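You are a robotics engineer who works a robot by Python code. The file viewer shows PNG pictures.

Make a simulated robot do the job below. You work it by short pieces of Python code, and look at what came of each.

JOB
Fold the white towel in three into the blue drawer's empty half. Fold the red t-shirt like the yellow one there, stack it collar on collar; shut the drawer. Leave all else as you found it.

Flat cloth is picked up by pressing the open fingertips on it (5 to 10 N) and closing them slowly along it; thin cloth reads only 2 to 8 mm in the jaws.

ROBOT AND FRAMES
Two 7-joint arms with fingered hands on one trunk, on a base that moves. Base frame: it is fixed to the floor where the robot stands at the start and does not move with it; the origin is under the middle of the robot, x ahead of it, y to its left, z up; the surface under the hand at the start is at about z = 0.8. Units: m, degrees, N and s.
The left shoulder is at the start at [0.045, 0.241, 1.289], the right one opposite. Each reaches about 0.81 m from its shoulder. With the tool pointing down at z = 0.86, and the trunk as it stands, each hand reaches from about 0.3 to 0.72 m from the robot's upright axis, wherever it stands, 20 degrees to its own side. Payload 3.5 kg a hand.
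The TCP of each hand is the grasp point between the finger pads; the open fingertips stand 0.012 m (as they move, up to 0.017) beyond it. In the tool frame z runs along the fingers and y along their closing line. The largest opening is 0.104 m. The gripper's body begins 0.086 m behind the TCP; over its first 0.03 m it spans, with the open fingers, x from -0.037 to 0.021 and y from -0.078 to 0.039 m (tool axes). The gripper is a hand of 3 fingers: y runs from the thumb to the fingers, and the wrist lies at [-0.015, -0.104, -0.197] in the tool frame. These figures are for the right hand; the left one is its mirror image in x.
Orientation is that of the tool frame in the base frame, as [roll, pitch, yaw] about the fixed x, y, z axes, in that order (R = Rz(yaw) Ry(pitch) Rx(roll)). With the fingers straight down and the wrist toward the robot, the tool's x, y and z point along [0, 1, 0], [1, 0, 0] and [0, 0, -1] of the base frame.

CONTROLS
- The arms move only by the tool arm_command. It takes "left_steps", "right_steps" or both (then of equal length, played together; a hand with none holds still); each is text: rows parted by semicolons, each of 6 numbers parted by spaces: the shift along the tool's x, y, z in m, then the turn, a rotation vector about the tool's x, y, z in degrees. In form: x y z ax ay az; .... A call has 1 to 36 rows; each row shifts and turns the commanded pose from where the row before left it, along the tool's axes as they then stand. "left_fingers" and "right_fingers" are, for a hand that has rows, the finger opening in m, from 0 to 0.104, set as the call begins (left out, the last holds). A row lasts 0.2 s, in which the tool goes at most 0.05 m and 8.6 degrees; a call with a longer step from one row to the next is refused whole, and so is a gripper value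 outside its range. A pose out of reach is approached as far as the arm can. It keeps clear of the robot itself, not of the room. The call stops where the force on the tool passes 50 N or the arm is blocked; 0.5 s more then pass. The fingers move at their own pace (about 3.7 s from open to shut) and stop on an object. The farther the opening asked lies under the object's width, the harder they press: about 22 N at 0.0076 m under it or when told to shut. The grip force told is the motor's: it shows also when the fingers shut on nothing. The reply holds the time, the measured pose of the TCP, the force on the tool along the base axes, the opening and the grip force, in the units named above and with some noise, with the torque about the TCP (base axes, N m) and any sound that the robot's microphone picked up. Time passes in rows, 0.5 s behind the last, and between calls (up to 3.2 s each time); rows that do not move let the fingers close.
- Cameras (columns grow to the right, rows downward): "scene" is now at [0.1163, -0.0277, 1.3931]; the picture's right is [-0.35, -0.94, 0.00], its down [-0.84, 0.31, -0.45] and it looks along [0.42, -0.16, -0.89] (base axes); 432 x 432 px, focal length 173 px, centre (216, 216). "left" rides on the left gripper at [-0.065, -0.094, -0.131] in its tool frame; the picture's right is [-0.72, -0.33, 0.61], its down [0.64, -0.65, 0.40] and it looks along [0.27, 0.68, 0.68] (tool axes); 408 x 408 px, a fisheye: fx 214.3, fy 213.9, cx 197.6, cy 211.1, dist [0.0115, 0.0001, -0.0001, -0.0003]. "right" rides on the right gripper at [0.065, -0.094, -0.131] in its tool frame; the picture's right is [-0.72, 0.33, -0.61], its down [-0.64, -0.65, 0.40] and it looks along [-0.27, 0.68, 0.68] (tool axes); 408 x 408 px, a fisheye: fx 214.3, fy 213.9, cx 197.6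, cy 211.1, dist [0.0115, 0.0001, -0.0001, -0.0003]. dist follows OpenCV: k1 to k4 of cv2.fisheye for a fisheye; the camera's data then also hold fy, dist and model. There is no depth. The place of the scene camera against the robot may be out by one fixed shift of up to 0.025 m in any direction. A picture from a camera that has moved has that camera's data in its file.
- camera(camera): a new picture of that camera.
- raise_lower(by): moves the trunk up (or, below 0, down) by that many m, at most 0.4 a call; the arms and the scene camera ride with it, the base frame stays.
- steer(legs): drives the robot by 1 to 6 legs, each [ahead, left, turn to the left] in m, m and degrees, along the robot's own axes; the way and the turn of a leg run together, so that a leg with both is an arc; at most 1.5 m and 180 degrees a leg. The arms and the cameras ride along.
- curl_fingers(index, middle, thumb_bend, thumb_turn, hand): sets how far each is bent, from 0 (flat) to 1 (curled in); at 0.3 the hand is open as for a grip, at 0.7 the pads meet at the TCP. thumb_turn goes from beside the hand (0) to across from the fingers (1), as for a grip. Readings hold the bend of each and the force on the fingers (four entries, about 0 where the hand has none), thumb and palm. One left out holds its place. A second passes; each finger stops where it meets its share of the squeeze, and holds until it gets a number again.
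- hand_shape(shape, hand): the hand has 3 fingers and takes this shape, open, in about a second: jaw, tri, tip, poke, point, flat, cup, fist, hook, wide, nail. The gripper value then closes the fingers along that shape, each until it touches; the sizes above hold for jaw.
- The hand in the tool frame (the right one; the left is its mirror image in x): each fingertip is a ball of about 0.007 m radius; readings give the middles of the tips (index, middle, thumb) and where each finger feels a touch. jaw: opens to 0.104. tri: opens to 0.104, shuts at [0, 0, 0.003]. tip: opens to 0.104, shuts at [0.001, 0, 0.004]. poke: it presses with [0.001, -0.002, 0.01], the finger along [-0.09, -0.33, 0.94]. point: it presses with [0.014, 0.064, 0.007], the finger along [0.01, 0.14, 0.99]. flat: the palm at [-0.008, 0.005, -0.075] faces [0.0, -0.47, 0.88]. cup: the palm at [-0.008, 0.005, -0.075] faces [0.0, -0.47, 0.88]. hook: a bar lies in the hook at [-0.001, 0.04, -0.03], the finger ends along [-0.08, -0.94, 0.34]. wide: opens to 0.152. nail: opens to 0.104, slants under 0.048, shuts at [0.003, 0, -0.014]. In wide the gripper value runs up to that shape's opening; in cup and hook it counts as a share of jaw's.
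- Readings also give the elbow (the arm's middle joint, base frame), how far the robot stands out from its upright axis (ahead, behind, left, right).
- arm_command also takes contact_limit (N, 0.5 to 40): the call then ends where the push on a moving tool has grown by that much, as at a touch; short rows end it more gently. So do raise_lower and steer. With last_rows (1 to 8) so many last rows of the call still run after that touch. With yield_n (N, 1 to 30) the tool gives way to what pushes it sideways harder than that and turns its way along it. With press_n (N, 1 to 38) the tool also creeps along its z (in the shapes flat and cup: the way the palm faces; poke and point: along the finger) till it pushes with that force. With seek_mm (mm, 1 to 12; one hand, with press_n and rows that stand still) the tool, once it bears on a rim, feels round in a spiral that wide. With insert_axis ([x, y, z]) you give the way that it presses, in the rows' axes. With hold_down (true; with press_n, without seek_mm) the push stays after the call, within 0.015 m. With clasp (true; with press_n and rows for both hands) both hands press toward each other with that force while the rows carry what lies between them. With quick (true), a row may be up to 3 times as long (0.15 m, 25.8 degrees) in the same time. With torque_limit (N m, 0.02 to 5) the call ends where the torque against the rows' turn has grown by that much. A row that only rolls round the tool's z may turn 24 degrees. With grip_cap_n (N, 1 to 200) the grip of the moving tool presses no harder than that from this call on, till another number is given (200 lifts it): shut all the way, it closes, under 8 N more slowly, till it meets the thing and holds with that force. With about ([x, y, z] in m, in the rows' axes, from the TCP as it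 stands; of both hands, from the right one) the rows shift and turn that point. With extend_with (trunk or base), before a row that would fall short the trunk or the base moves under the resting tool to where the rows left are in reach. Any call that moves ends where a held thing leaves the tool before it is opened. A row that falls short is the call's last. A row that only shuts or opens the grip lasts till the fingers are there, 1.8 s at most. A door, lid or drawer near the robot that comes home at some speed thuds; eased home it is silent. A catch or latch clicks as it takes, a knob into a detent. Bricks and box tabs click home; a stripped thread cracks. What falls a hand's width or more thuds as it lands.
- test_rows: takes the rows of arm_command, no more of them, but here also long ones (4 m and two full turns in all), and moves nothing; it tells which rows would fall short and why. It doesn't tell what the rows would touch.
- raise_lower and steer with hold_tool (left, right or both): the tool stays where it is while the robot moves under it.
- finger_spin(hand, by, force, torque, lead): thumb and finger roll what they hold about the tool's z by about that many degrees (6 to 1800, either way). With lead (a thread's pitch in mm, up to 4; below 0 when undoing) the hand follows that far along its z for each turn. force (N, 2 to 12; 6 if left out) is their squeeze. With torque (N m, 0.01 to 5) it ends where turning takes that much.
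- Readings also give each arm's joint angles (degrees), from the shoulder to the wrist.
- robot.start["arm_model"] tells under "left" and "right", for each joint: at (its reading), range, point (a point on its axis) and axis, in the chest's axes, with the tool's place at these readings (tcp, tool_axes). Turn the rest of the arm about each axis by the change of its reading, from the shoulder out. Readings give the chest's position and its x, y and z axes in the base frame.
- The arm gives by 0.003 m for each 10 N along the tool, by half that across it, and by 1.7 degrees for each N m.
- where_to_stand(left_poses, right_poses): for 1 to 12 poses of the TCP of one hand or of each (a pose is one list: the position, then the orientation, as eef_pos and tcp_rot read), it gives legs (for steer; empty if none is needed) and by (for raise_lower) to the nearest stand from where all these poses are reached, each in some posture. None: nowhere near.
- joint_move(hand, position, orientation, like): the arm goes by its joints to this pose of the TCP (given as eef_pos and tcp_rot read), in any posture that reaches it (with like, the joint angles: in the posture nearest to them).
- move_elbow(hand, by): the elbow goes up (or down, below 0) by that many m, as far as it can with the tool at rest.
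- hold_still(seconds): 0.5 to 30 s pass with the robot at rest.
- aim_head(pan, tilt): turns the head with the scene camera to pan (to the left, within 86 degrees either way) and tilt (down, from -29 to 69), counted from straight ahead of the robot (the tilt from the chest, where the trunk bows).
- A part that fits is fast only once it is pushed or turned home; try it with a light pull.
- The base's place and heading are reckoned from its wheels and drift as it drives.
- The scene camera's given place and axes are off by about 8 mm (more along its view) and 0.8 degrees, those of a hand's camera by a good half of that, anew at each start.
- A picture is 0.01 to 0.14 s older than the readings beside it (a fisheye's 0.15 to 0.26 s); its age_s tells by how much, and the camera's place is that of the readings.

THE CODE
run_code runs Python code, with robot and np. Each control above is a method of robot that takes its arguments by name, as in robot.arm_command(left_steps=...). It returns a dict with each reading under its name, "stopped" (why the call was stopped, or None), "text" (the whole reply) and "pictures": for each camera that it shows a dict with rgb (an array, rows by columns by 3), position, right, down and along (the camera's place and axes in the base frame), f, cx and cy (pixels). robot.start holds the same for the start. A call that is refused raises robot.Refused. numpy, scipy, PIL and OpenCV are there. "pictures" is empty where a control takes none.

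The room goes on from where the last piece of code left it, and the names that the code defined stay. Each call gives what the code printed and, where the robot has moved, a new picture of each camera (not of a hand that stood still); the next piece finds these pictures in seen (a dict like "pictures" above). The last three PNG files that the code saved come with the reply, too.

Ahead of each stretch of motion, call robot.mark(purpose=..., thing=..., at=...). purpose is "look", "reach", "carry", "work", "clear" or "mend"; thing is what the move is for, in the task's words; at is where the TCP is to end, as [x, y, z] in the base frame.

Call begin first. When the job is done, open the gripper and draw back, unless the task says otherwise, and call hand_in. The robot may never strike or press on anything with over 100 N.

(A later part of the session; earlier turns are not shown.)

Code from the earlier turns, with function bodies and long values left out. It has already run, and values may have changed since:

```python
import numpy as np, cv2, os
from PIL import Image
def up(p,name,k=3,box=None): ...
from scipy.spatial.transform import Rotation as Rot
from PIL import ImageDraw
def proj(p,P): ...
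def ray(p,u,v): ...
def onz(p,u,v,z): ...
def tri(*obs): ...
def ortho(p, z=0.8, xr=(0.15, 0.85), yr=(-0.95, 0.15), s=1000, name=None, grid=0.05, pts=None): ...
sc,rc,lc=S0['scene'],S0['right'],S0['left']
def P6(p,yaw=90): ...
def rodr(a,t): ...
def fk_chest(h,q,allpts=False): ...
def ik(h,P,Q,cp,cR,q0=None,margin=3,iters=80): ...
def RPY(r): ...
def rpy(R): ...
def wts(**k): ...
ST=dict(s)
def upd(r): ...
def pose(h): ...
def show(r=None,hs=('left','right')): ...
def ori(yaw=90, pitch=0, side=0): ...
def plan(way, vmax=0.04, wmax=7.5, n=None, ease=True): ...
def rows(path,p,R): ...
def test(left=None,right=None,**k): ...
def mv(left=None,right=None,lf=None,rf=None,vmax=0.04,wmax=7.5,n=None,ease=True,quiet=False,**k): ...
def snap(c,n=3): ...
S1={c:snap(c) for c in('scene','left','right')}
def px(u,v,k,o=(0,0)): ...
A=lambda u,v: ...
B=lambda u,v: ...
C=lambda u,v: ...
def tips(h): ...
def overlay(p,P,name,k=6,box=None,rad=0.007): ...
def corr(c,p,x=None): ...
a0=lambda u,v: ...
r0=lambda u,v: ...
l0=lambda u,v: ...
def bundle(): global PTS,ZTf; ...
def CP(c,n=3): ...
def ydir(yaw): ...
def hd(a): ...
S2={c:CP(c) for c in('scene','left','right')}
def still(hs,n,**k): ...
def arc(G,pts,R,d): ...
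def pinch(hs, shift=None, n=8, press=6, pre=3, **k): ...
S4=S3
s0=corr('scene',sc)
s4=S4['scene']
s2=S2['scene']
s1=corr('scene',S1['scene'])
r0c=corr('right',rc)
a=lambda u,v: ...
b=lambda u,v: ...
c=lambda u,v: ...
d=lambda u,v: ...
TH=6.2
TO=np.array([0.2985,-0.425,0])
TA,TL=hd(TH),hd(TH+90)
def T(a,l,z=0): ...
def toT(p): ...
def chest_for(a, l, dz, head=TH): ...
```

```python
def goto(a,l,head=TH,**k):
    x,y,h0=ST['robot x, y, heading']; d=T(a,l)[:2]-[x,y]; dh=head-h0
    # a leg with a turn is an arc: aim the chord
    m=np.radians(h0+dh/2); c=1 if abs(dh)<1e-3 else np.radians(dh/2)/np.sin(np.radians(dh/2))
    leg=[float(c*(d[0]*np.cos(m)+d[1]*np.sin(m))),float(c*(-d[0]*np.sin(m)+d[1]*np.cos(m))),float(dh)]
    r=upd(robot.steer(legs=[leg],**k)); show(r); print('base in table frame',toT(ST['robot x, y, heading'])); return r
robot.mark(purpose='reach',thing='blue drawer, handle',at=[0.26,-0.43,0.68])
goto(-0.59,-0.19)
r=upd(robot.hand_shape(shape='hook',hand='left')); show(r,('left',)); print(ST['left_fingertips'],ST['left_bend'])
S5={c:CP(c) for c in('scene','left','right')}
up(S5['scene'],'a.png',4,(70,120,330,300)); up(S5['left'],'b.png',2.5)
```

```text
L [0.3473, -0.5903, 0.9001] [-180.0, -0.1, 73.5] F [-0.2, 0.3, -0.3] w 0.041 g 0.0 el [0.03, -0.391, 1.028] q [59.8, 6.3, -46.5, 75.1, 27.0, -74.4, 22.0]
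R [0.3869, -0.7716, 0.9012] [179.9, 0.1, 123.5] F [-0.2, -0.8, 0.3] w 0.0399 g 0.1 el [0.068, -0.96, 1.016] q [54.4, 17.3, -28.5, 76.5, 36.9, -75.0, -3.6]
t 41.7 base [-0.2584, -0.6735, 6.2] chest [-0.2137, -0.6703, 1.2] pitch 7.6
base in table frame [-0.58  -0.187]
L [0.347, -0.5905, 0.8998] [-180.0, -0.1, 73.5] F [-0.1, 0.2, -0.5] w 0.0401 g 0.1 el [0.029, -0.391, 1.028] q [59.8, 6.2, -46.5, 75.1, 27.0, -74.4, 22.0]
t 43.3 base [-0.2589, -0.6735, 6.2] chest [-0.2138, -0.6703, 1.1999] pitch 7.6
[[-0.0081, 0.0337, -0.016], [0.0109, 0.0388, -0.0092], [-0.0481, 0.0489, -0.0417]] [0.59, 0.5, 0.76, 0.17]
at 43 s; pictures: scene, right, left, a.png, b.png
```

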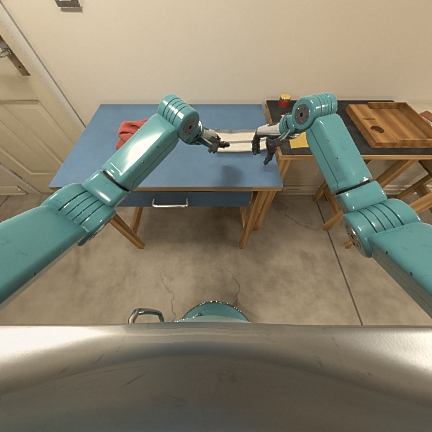

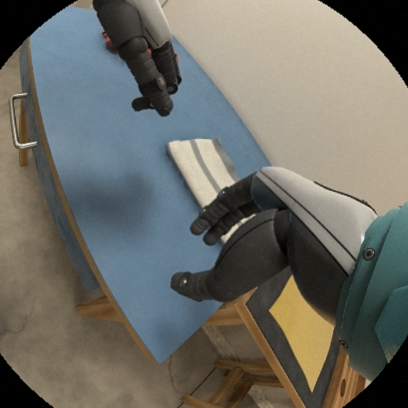

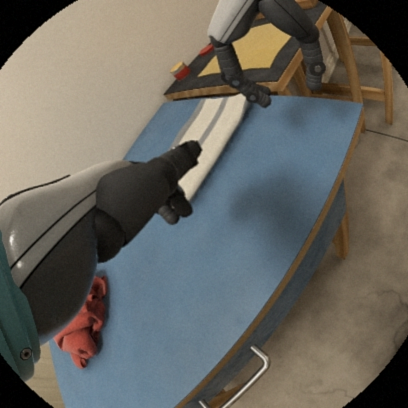

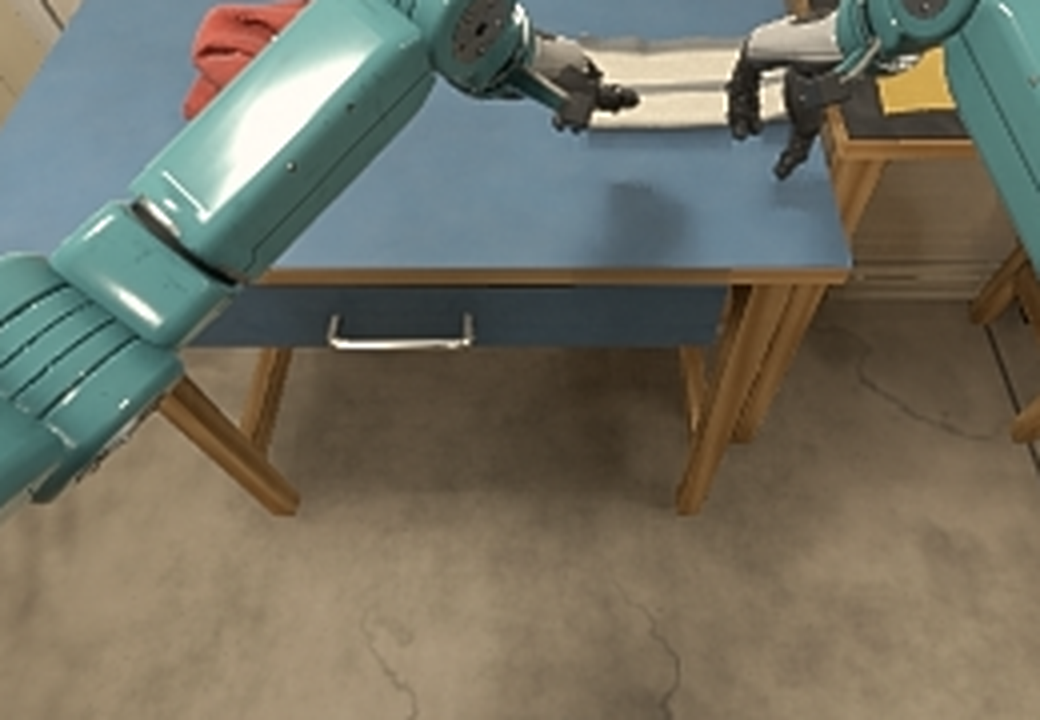

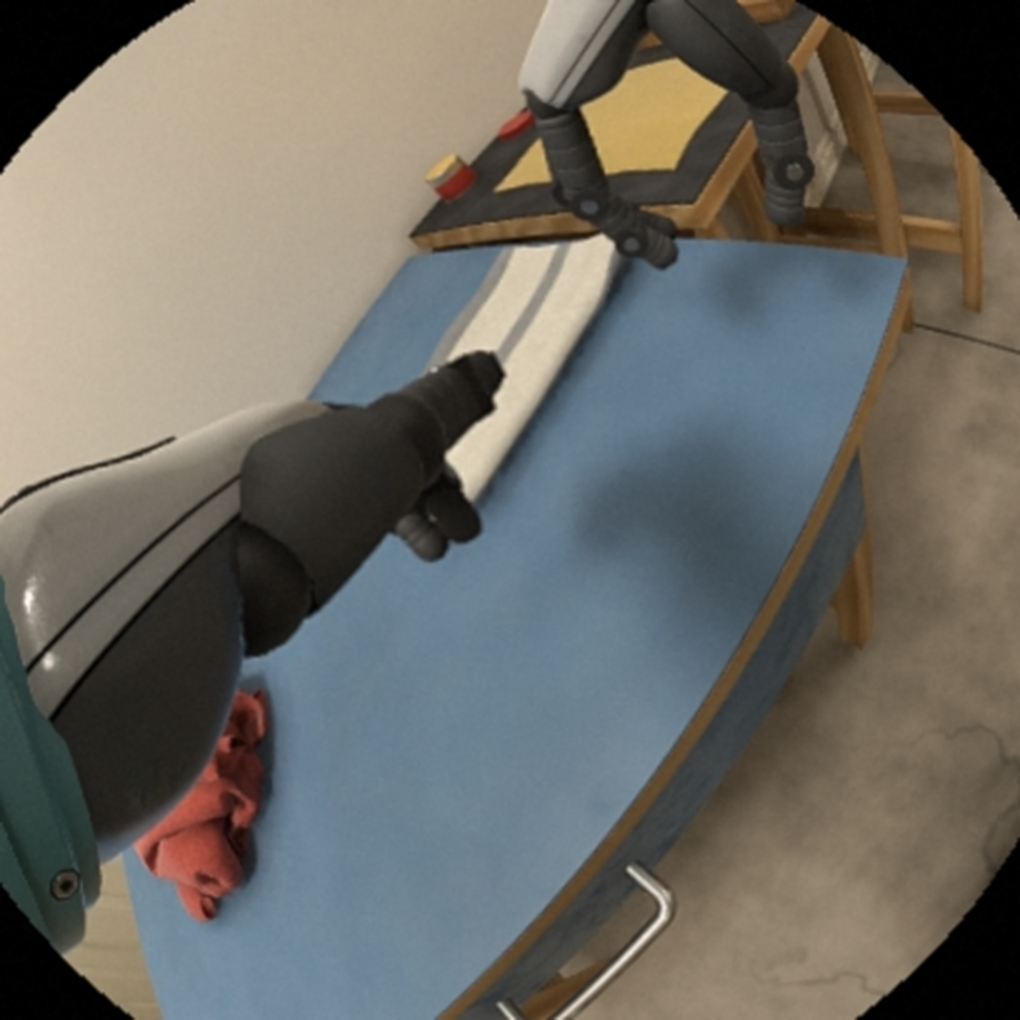

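```python
a=lambda u,v:(S5['scene'],*px(u,v,4,(70,120))); b=lambda u,v:(S5['left'],*px(u,v,2.5))
up(S5['right'],'a.png',6,(0,70,100,190))
print('postR',tri(a(468,317),b(632,870))); print('postL',tri(a(336,318),b(503,1006))); print('cornR',tri(a(469,343),b(672,905)))
print('NR',tri(a(850,267),b(906,260)))
ortho(S5['scene'],0.8,(0.15,1.0),(-0.95,0.15),1000,'b.png',pts=[T(0,.45),T(0,-.45),T(.6,.45),T(.6,-.45)]);
ortho(S5['left'],0.724,(0.15,0.45),(-0.6,-0.3),2500,'c.png',0.02);
```

```text
postR (array([ 0.3062, -0.4974,  0.7215]), [array([0.3, 0.2]), array([-0.9,  0.5])])
postL (array([ 0.2905, -0.3576,  0.7194]), [array([0.2, 0.3]), array([-0.9,  0.1])])
cornR (array([ 0.273 , -0.5037,  0.7236]), [array([-0.1, -0. ]), array([ 0.2, -0.1])])
NR (array([ 0.3493, -0.8723,  0.8006]), [array([-0.1,  0.1]), array([-0.1, -0.2])])
at 43 s; pictures: a.png, b.png, c.png
```

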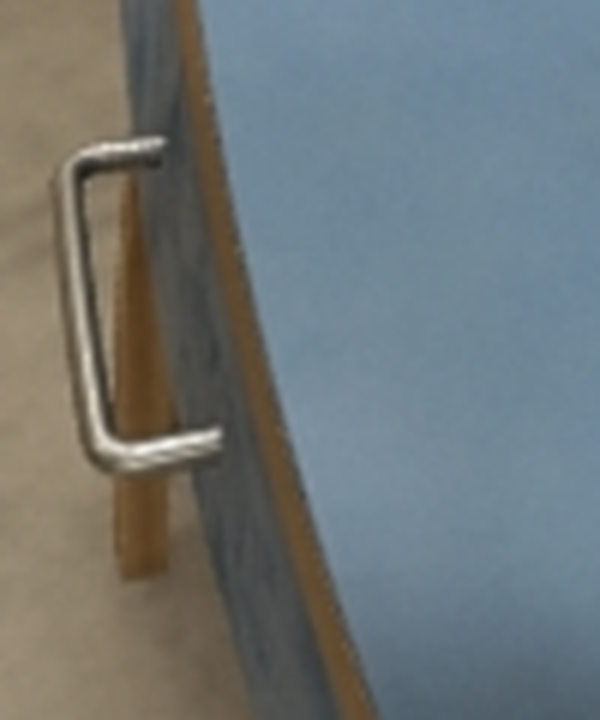

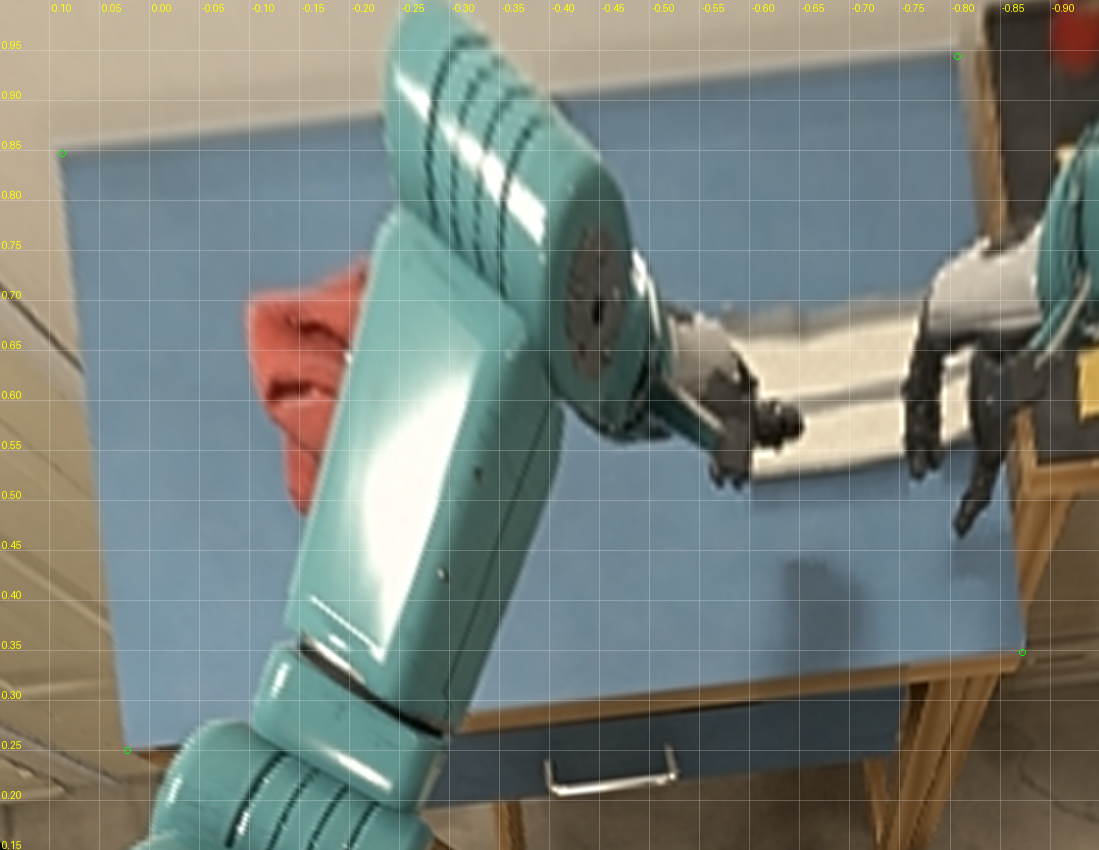

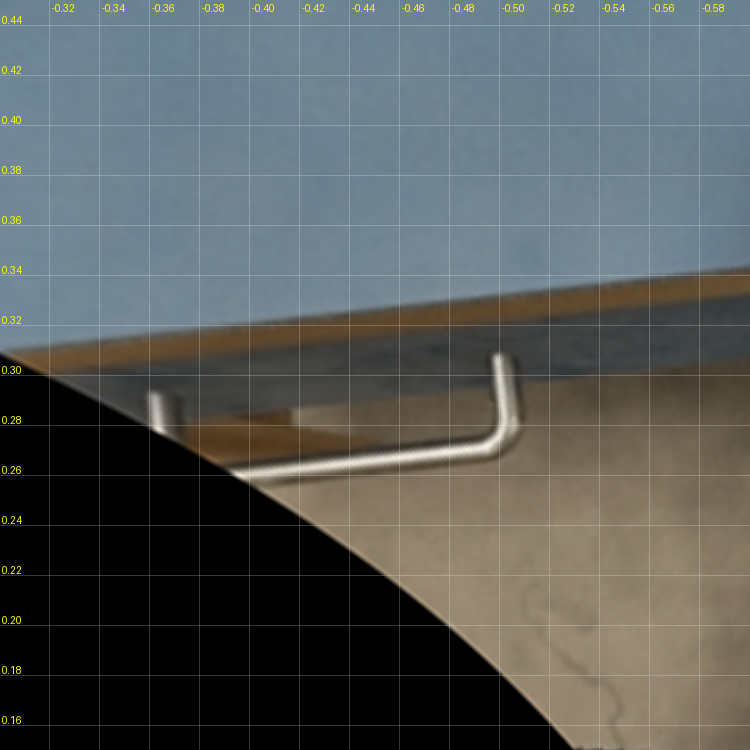

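```python
HB=np.array([0.263,-0.433,0.722]); Rh=ori(90+TH,48); HK=np.array([0.001,0.04,-0.03])
Ph=HB+0.005*TL-Rh@HK; print(Ph)
L=[(Ph-0.02*TA+[0,-0.06,0.15],ori(85,22)),(Ph-0.012*TA+[0,0,0.062],Rh)]
test(left=L+[(Ph+0.01*TA+[0,0,0.03],Rh),(Ph,Rh),(Ph-0.28*TA,Rh)]);
r=mv(left=L,lf=0.104); print(ST['left_fingertips'],ST['left_bend'],[ (toT(t),round(t[2],3)) for t in tips('left')],toT(HB))
S5={c:CP(c) for c in('scene','left','right')}
up(S5['scene'],'a.png',6,(100,130,260,260)); up(S5['left'],'b.png',2.5); up(S5['right'],'c.png',6,(0,40,120,200))
```

```text
[ 0.25812327 -0.42950625  0.67220029]
20 rows: every row is in reach
left fingertips at the last pose, as now bent (base frame): [[-0.009, -0.466, 0.708], [-0.002, -0.447, 0.707], [-0.013, -0.507, 0.737]]
  | left joints allow a turn about the tool's z of: [300.0, -30.0]
L [0.246, -0.4309, 0.7341] [132.0, 0.0, 96.3] F [-1.7, -1.0, -0.6] w 0.0401 g 0.1 el [-0.219, -0.373, 0.899] q [3.6, 12.8, -24.1, 81.2, -106.3, -25.3, 121.2]
t 46.1 base [-0.2589, -0.6736, 6.2] chest [-0.2137, -0.6703, 1.1996] pitch 7.6
[[-0.0083, 0.0329, -0.0159], [0.011, 0.037, -0.0101], [-0.0491, 0.0484, -0.042]] [0.59, 0.52, 0.76, 0.13] [(array([-0.043, -0.008]), np.float64(0.769)), (array([-0.036,  0.011]), np.float64(0.768)), (array([-0.052, -0.049]), np.float64(0.798))] [-0.036 -0.004]
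at 46 s; pictures: scene, left, a.png, b.png, c.png
```

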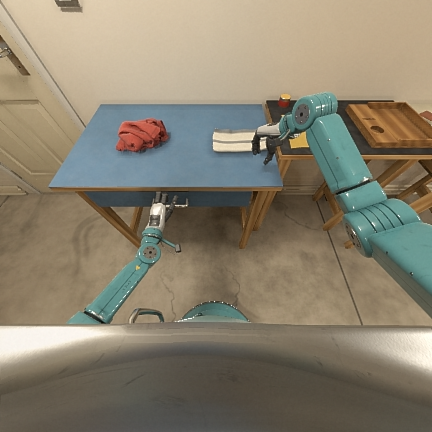

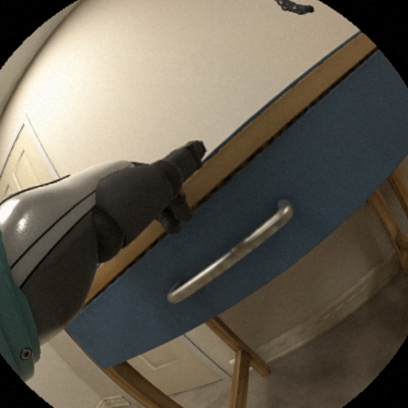

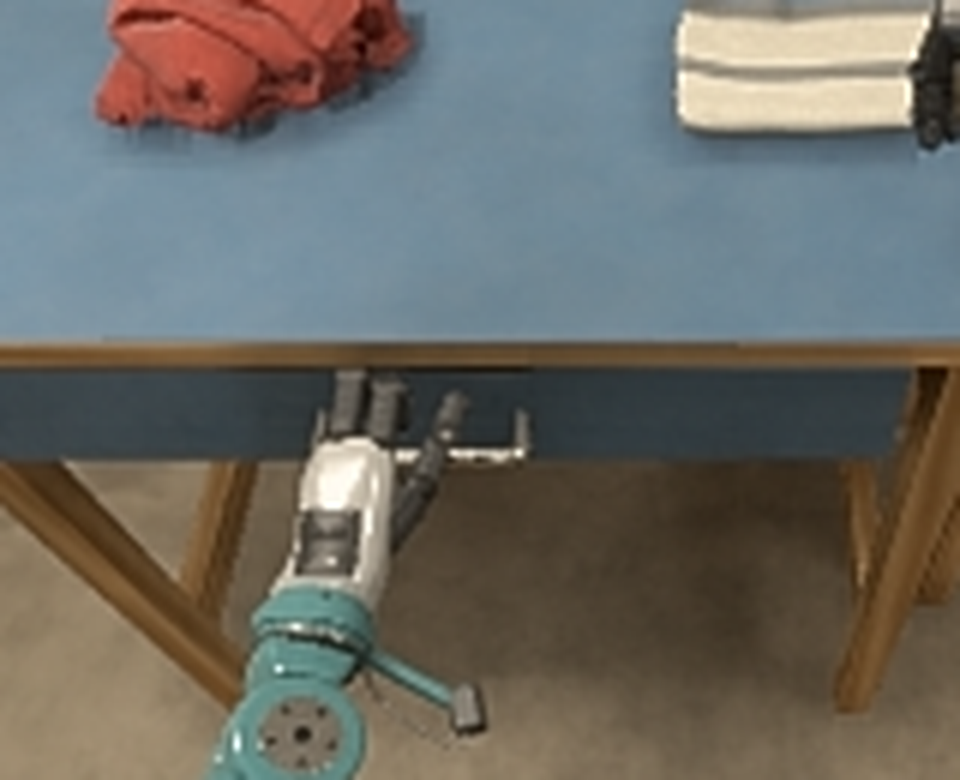

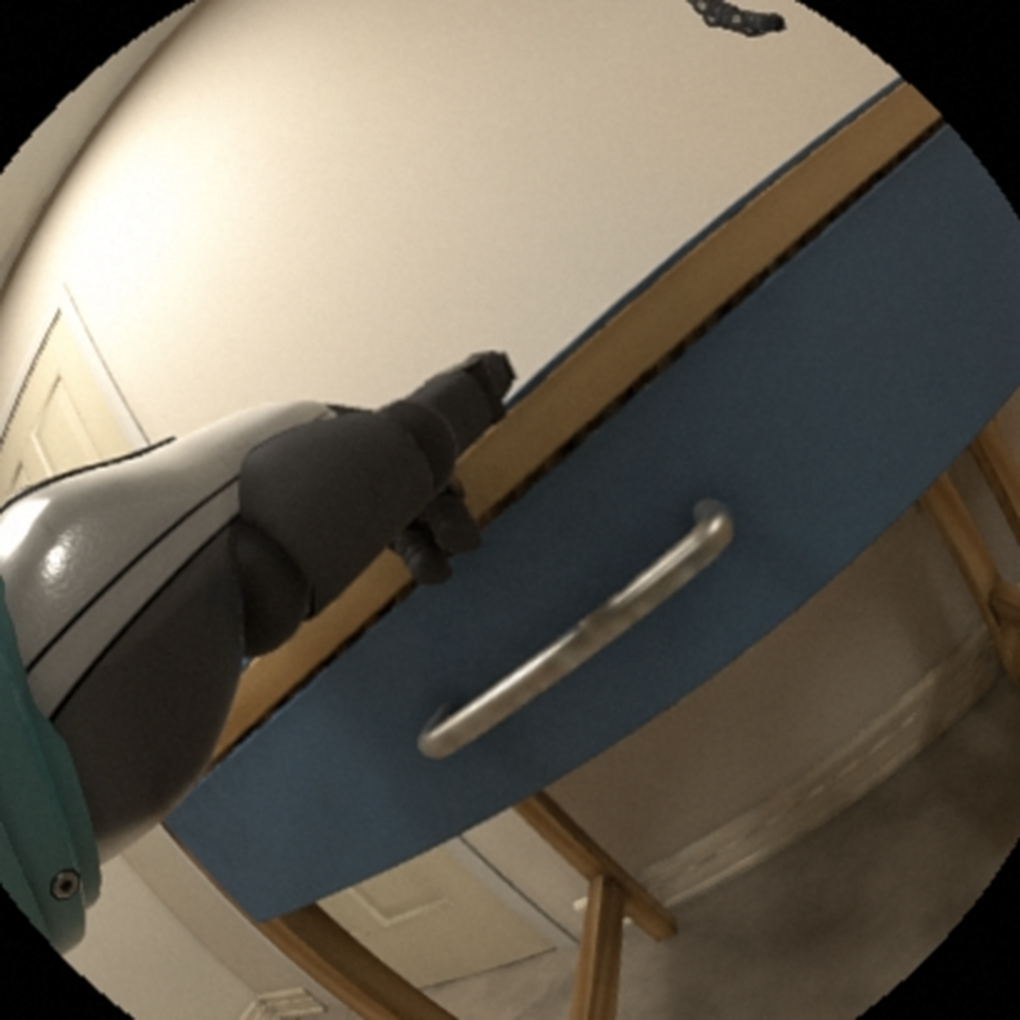

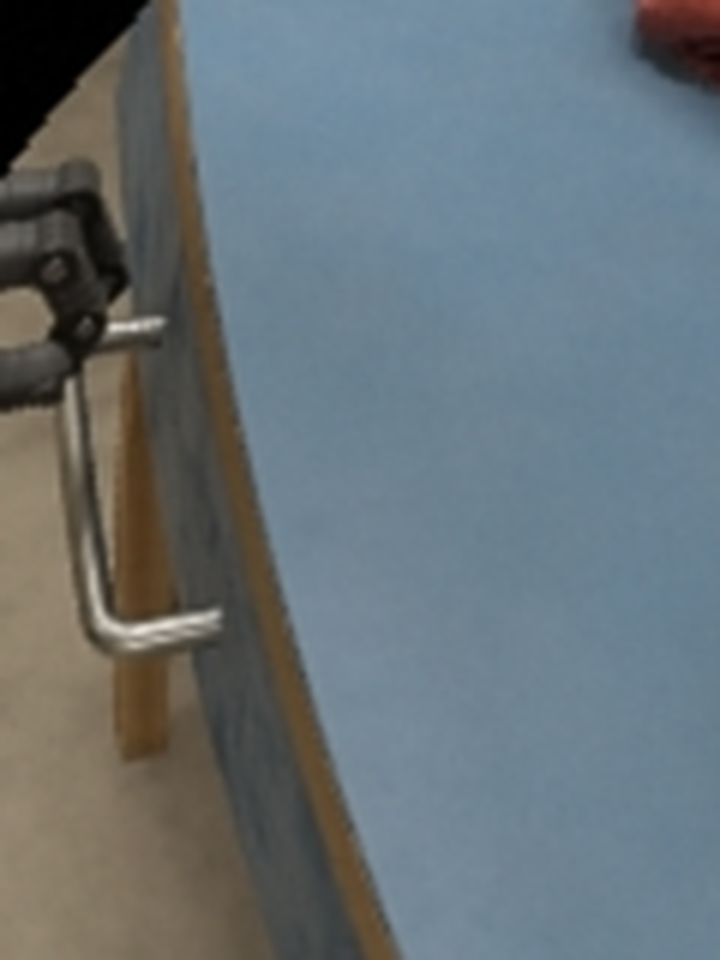

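```python
Rh=ori(90+TH+3,53); ft=np.array(ST['left_fingertips'])
def tcp_for_tip(a,l,z,R,i=0): return T(a,l,z)-R@ft[i]
P1=tcp_for_tip(-0.0235,-0.006,0.738,Rh); P2=tcp_for_tip(-0.0235,-0.006,0.72,Rh); P3=tcp_for_tip(-0.028,-0.006,0.708,Rh)
print([(toT(P3+Rh@f),round((P3+Rh@f)[2],3)) for f in ft])
r=mv(left=[(P1,Rh),(P2,Rh),(P3,Rh)],vmax=0.008,contact_limit=8); print(ST['left_finger forces'],[ (toT(t),round(t[2],3)) for t in tips('left')])
S5={c:CP(c) for c in('left','right')}
up(S5['left'],'b.png',4,(80,100,300,300)); up(S5['right'],'c.png',6,(0,40,120,200))
```

```text
[(array([-0.028, -0.006]), np.float64(0.708)), (array([-0.022,  0.014]), np.float64(0.708)), (array([-0.037, -0.047]), np.float64(0.736))]
  | left joints allow a turn about the tool's z of: [150.0, -50.0]
L [0.266, -0.4263, 0.6724] [127.3, 0.2, 99.2] F [3.7, -0.3, -0.5] w 0.0401 g 0.0 el [-0.143, -0.388, 0.906] q [18.7, 9.8, -39.4, 46.5, -119.7, -47.3, 149.6]
t 49.6 base [-0.2588, -0.6735, 6.2] chest [-0.2132, -0.6702, 1.1996] pitch 7.6
[5.0, 0.0, 0.0, 0.0, 0.0, 0.1] [(array([-0.024, -0.007]), np.float64(0.71)), (array([-0.019,  0.014]), np.float64(0.708)), (array([-0.034, -0.047]), np.float64(0.737))]
at 50 s; pictures: scene, left, b.png, c.png
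```

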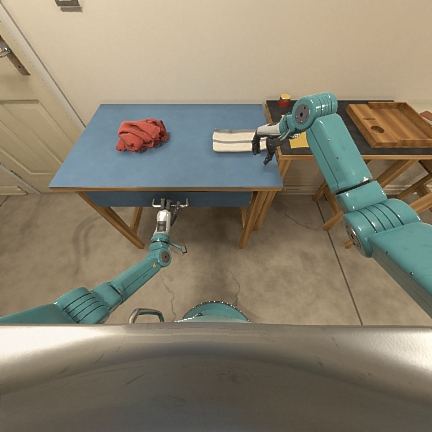

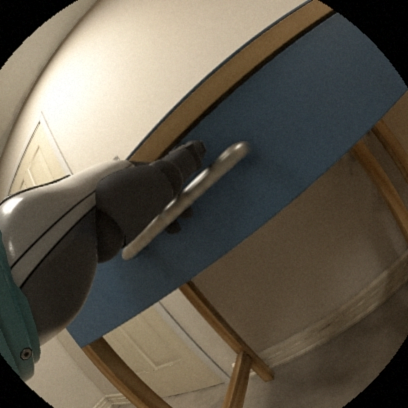

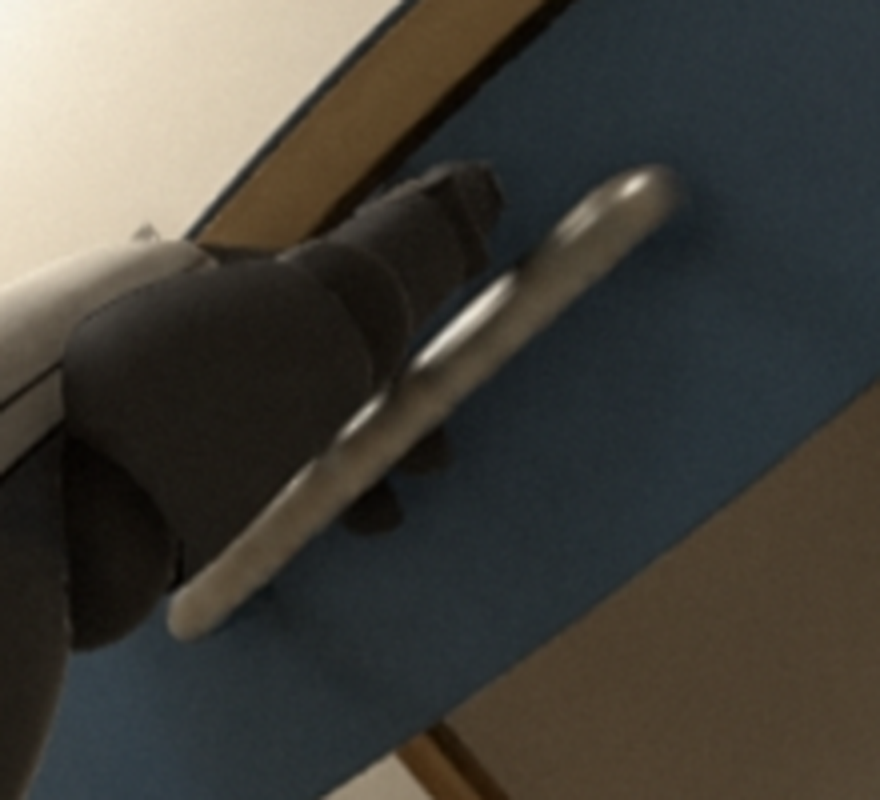

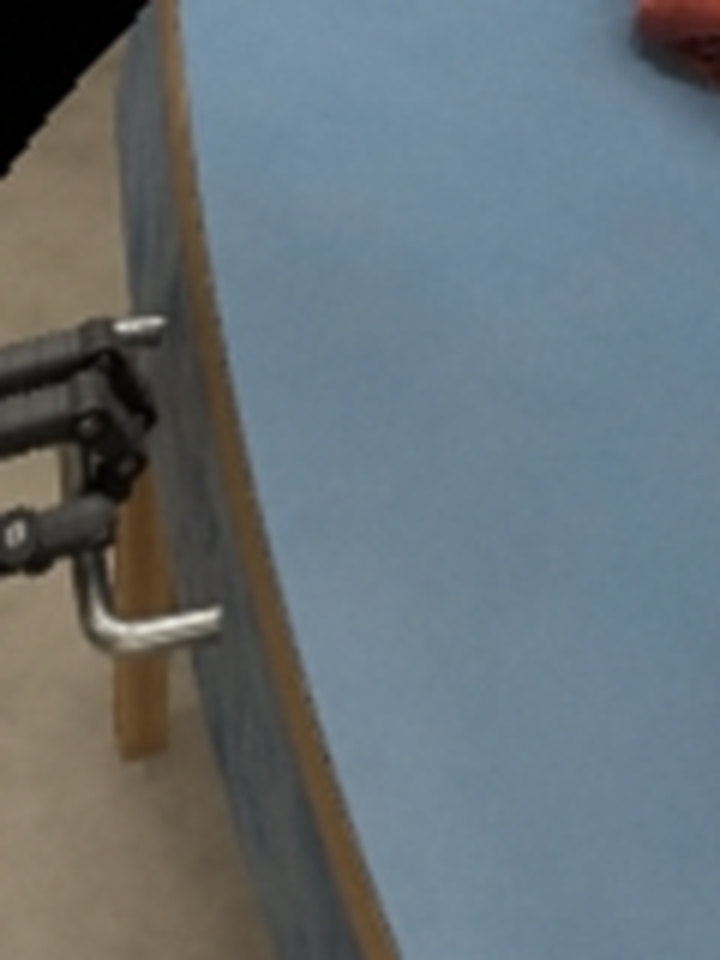

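```python
p0,R0=pose('left')
robot.mark(purpose='work',thing='blue drawer, pull open',at=[float(v) for v in p0-0.22*TA])
r=mv(left=[(p0-0.02*TA-[0,0,0.001],R0),(p0-0.21*TA-[0,0,0.001],R0)],vmax=0.013); print(ST['left_finger forces'],[ (toT(t),round(t[2],3)) for t in tips('left')])
S5={c:CP(c) for c in('scene','left','right')}
up(S5['scene'],'a.png',5,(40,150,290,300)); up(S5['right'],'b.png',2.5)
```

```text
| left joints allow a turn about the tool's z of: [150.0, -70.0]
L [0.0579, -0.4487, 0.6699] [127.7, 0.1, 99.0] F [7.2, -2.0, -1.5] w 0.0399 g 0.1 el [-0.311, -0.358, 0.918] q [-13.5, 18.8, -39.3, 75.4, -122.5, -58.6, 142.0]
t 53.7 base [-0.2588, -0.6736, 6.2] chest [-0.213, -0.6703, 1.1999] pitch 7.6
[8.6, 0.0, 0.0, 0.0, 0.0, 0.1] [(array([-0.236, -0.006]), np.float64(0.706)), (array([-0.228,  0.014]), np.float64(0.705)), (array([-0.243, -0.047]), np.float64(0.734))]
at 54 s; pictures: scene, left, a.png, b.png
```

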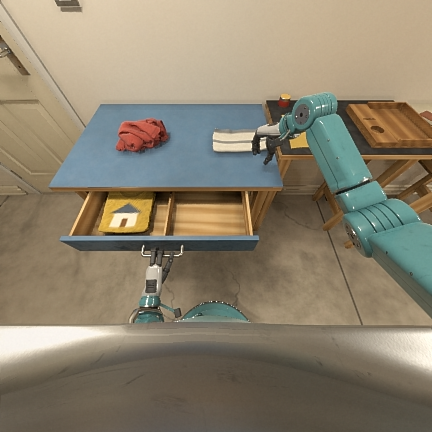

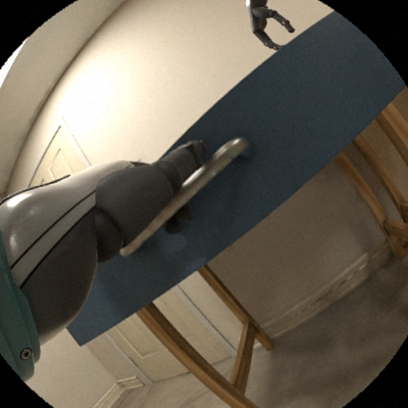

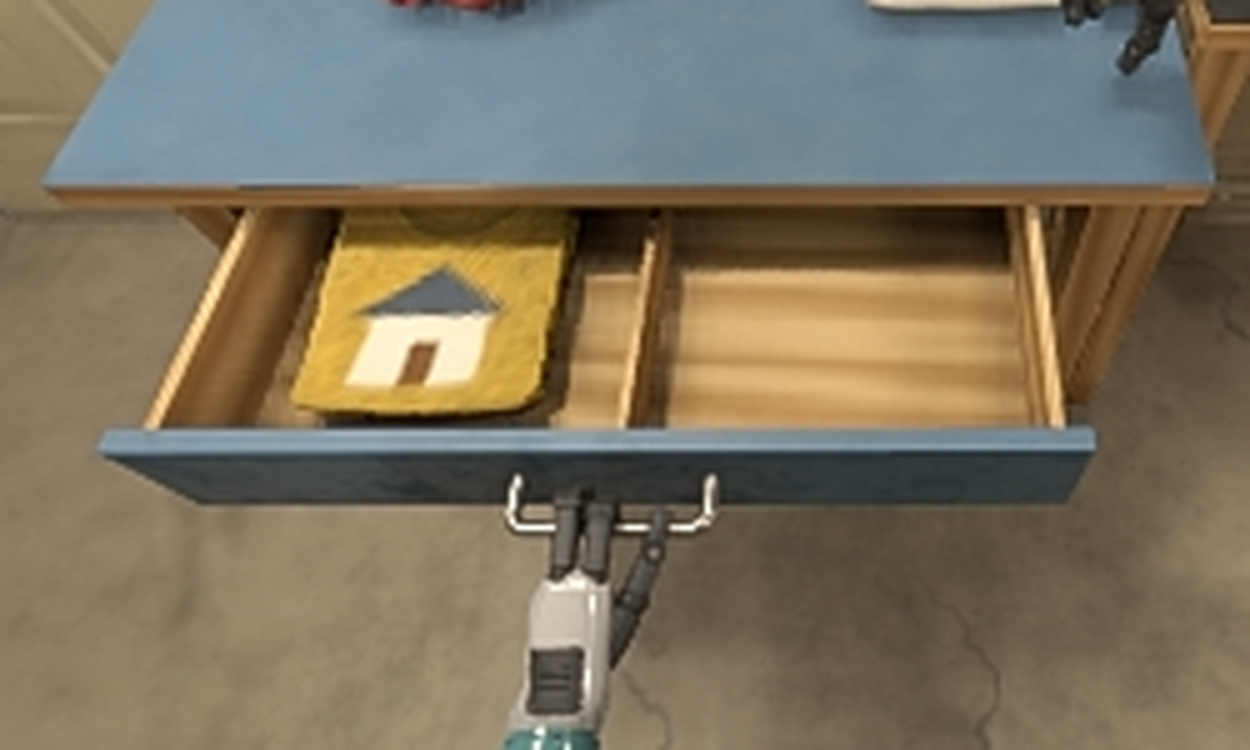

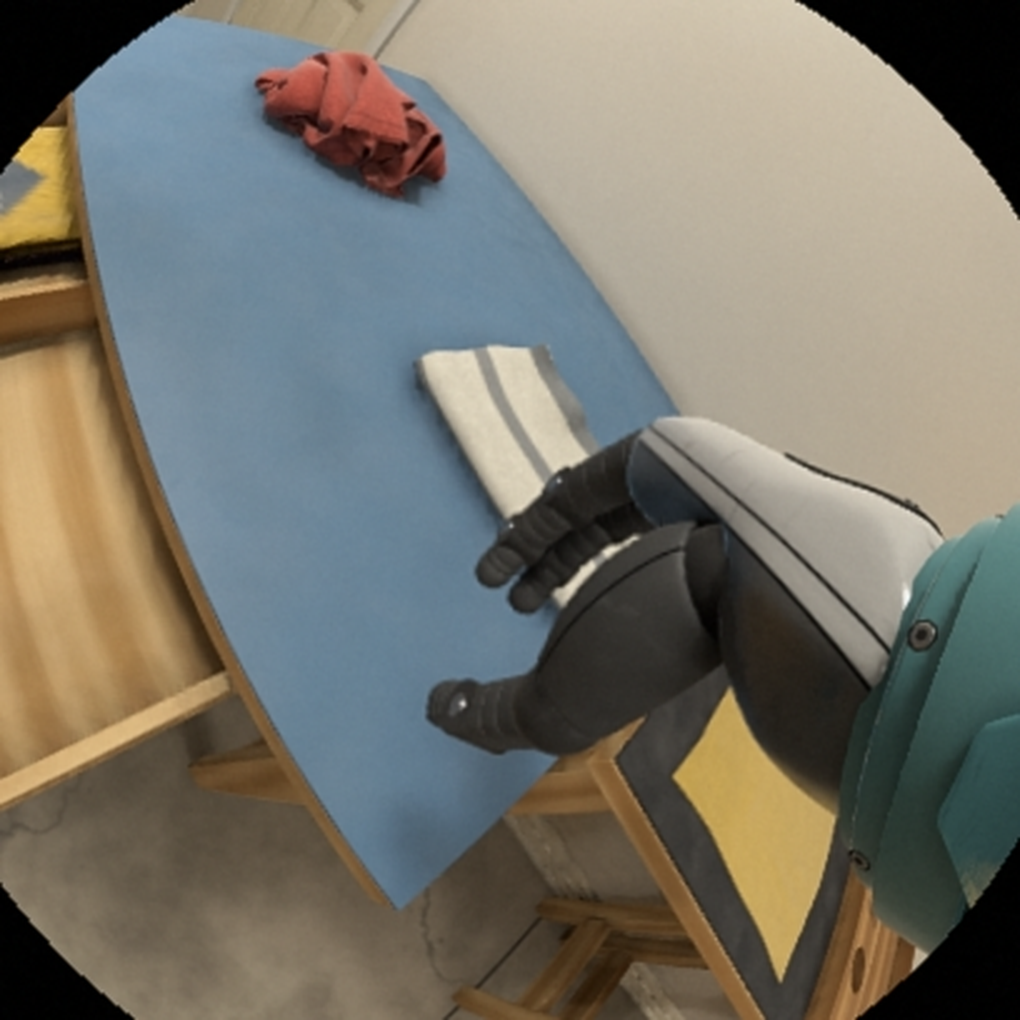

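```python
p1,R1=pose('left')
r=mv(left=[(p1-0.08*TA,R0)],vmax=0.012,contact_limit=10); print(ST['left_finger forces'],[ (toT(t),round(t[2],3)) for t in tips('left')])
S5={c:CP(c,6) for c in('scene','left','right')}
up(S5['scene'],'a.png',10,(60,180,180,270)); up(S5['right'],'b.png',8,(0,30,100,150))
def orthoT(p,z=0.803,ar=(-0.05,0.62),lr=(-0.47,0.47),s=1200,name=None,grid=0.05,pts=None,gain=1.0):
    H=int((ar[1]-ar[0])*s); W=int((lr[1]-lr[0])*s)
    X=ar[1]-(np.arange(H)+.5)/s; Y=lr[1]-(np.arange(W)+.5)/s
    XX,YY=np.meshgrid(X,Y,indexing='ij')
    uv=proj(p,TO+XX[...,None]*TA+YY[...,None]*TL+[0,0,z]).astype(np.float32)
    im=cv2.remap(p['rgb'],uv[...,0],uv[...,1],cv2.INTER_CUBIC)
    if gain!=1: im=np.clip(im*gain,0,255).astype(np.uint8)
    if name:
        I=Image.fromarray(im); D=ImageDraw.Draw(I,'RGBA')
        if grid:
            for x in np.arange(np.ceil(ar[0]/grid-1e-6)*grid,ar[1],grid):
                r=(ar[1]-x)*s; D.line([(0,r),(W,r)],fill=(255,255,255,40)); D.text((2,r-11),'%.2f'%x,fill=(255,255,0,255))
            for y in np.arange(np.ceil(lr[0]/grid-1e-6)*grid,lr[1],grid):
                c=(lr[1]-y)*s; D.line([(c,0),(c,H)],fill=(255,255,255,40)); D.text((c+2,2),'%.2f'%y,fill=(255,255,0,255))
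        if pts is not None:
            for q in pts:
                q=toT(q); r=(ar[1]-q[0])*s; c=(lr[1]-q[1])*s; D.ellipse([c-3,r-3,c+3,r+3],outline=(0,255,0,255))
        I.save(name)
    return im
orthoT(S5['scene'],0.70,(-0.35,0.15),(-0.4,0.4),1500,'c.png');
```

```text
| left joints allow a turn about the tool's z of: [140.0, -30.0]
L [-0.0215, -0.4576, 0.6689] [127.2, 0.1, 99.3] F [7.7, -1.0, -0.7] w 0.0399 g 0.0 el [-0.348, -0.356, 0.933] q [-21.1, 20.2, -43.0, 75.0, -125.5, -68.7, 143.9]
t 57.4 base [-0.2588, -0.6735, 6.2] chest [-0.2131, -0.6703, 1.2] pitch 7.6
[8.4, 0.1, 0.0, 0.0, 0.1, 0.1] [(array([-0.316, -0.006]), np.float64(0.705)), (array([-0.308,  0.014]), np.float64(0.704)), (array([-0.323, -0.047]), np.float64(0.733))]
at 57 s; pictures: scene, left, a.png, b.png, c.png
```

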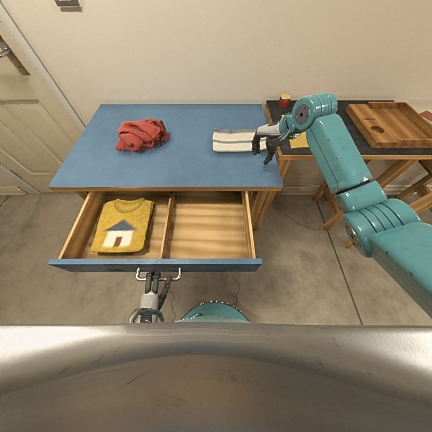

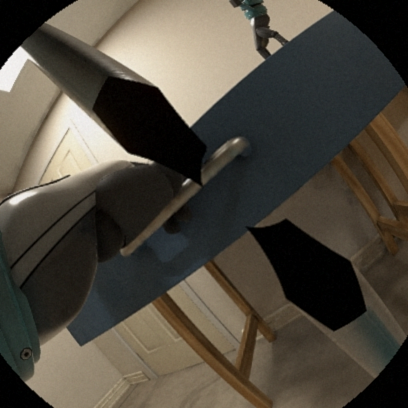

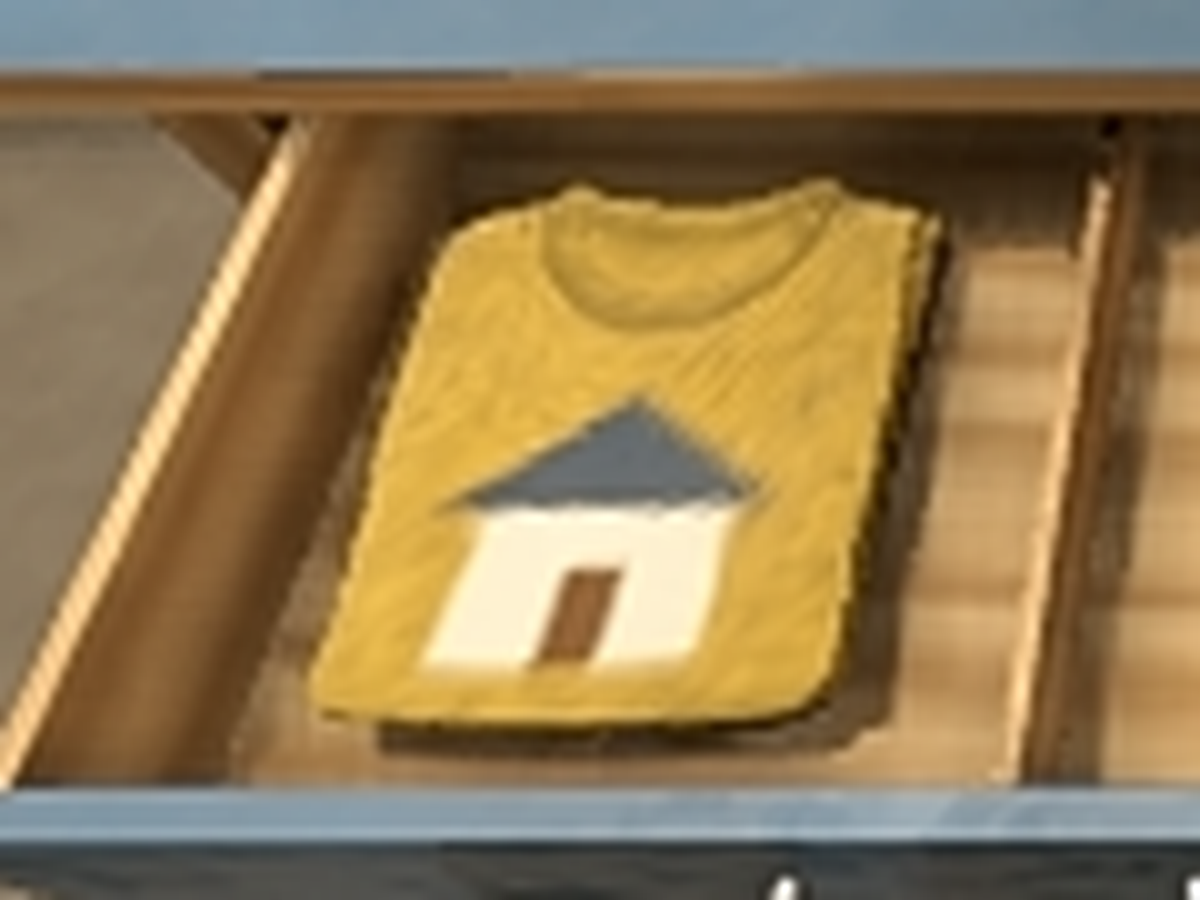

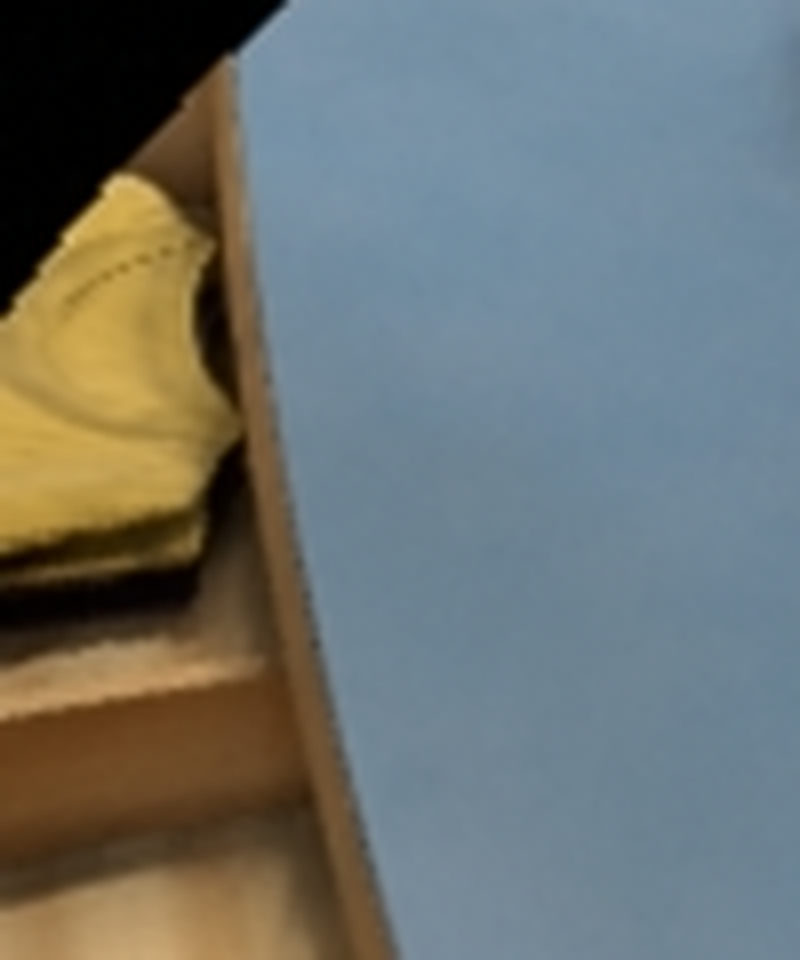

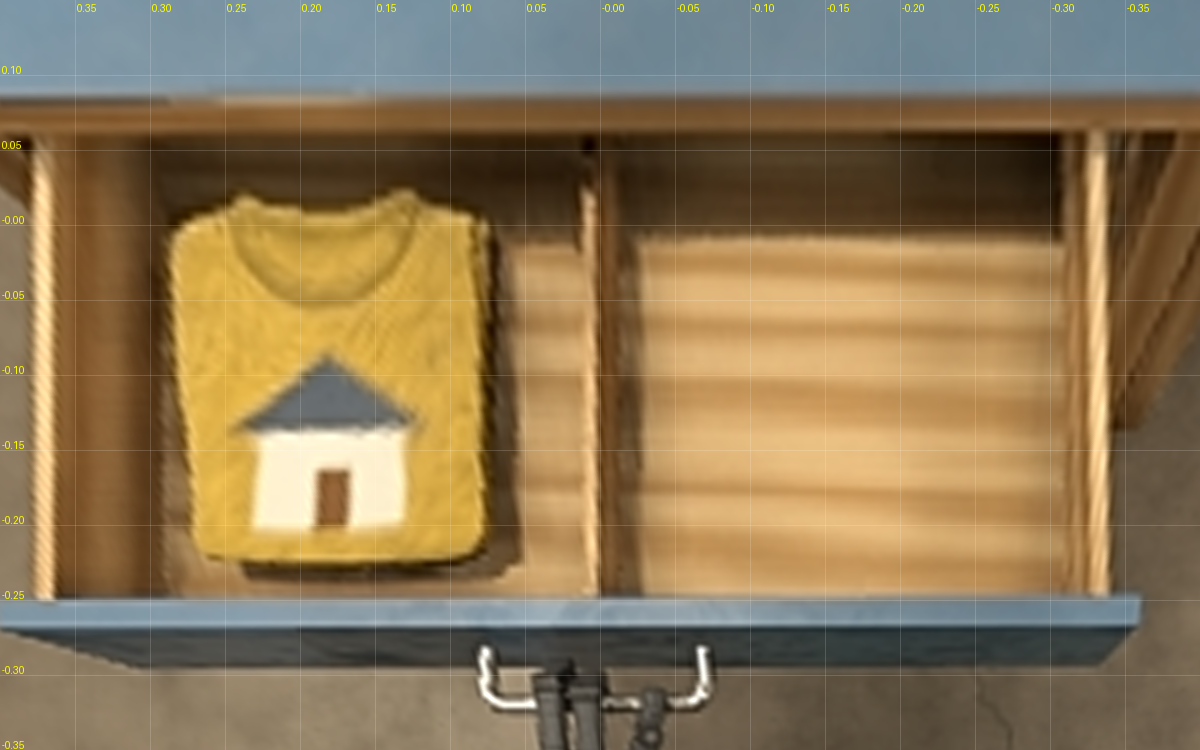

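```python
print('left cam',toT(S5['left']['position']),S5['left']['position'][2],'base',toT(ST['robot x, y, heading']))
orthoT(S5['scene'],0.815,(0.1,0.45),(-0.5,-0.1),2000,'a.png',0.02);orthoT(S4['scene'],0.815,(0.1,0.45),(-0.5,-0.1),2000,'b.png',0.02)
def P6R(p,R): return [float(v) for v in p]+[float(v) for v in rpy(R)]
Lp=P6R(T(0.235,-0.22,0.822),ori(TH+72)); Rp=P6R(T(0.24,-0.395,0.822),ori(TH+103))
print(wts(left_poses=[Lp],right_poses=[Rp]))
print(wts(left_poses=[P6R(T(0.3,-0.22,0.822),ori(TH+72))],right_poses=[P6R(T(0.3,-0.395,0.822),ori(TH+103))]))
print(wts(left_poses=[P6R(T(0.36,-0.22,0.822),ori(TH+72))],right_poses=[P6R(T(0.36,-0.395,0.822),ori(TH+103))]))
for dz in(-0.09,-0.15,-0.2):
  for a0 in(-0.46,-0.49):
    cp,cR=chest_for(a0,-0.28,dz)
    print(dz,a0,[(lambda o:(round(o[1],4),o[0].round()[3]))(ik(h,P[:3],RPY(P[3:]),cp,cR,[50,0,-30,60,10,-60,10])) for h,P in(('left',Lp),('right',Rp))])
```

```text
left cam [-0.472 -0.07 ] 0.675022905575987 base [-0.581 -0.187]
([[0.3, -0.3, 0.0]], -0.1)
([[0.3, -0.3, 0.0], [0.0, 0.0, 15.0]], -0.1)
([[0.375, -0.375, 0.0], [0.0, 0.0, 15.0]], -0.1)
-0.09 -0.46 [(np.float64(0.0001), np.float64(29.0)), (np.float64(0.0002), np.float64(37.0))]
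-0.09 -0.49 [(np.float64(0.02), np.float64(5.0)), (np.float64(0.0135), np.float64(5.0))]
-0.15 -0.46 [(np.float64(0.0), np.float64(52.0)), (np.float64(0.0), np.float64(56.0))]
-0.15 -0.49 [(np.float64(0.0001), np.float64(30.0)), (np.float64(0.0), np.float64(38.0))]
-0.2 -0.46 [(np.float64(0.0002), np.float64(62.0)), (np.float64(0.0002), np.float64(66.0))]
-0.2 -0.49 [(np.float64(0.0), np.float64(47.0)), (np.float64(0.0), np.float64(52.0))]
at 57 s; pictures: scene, a.png, b.png
```

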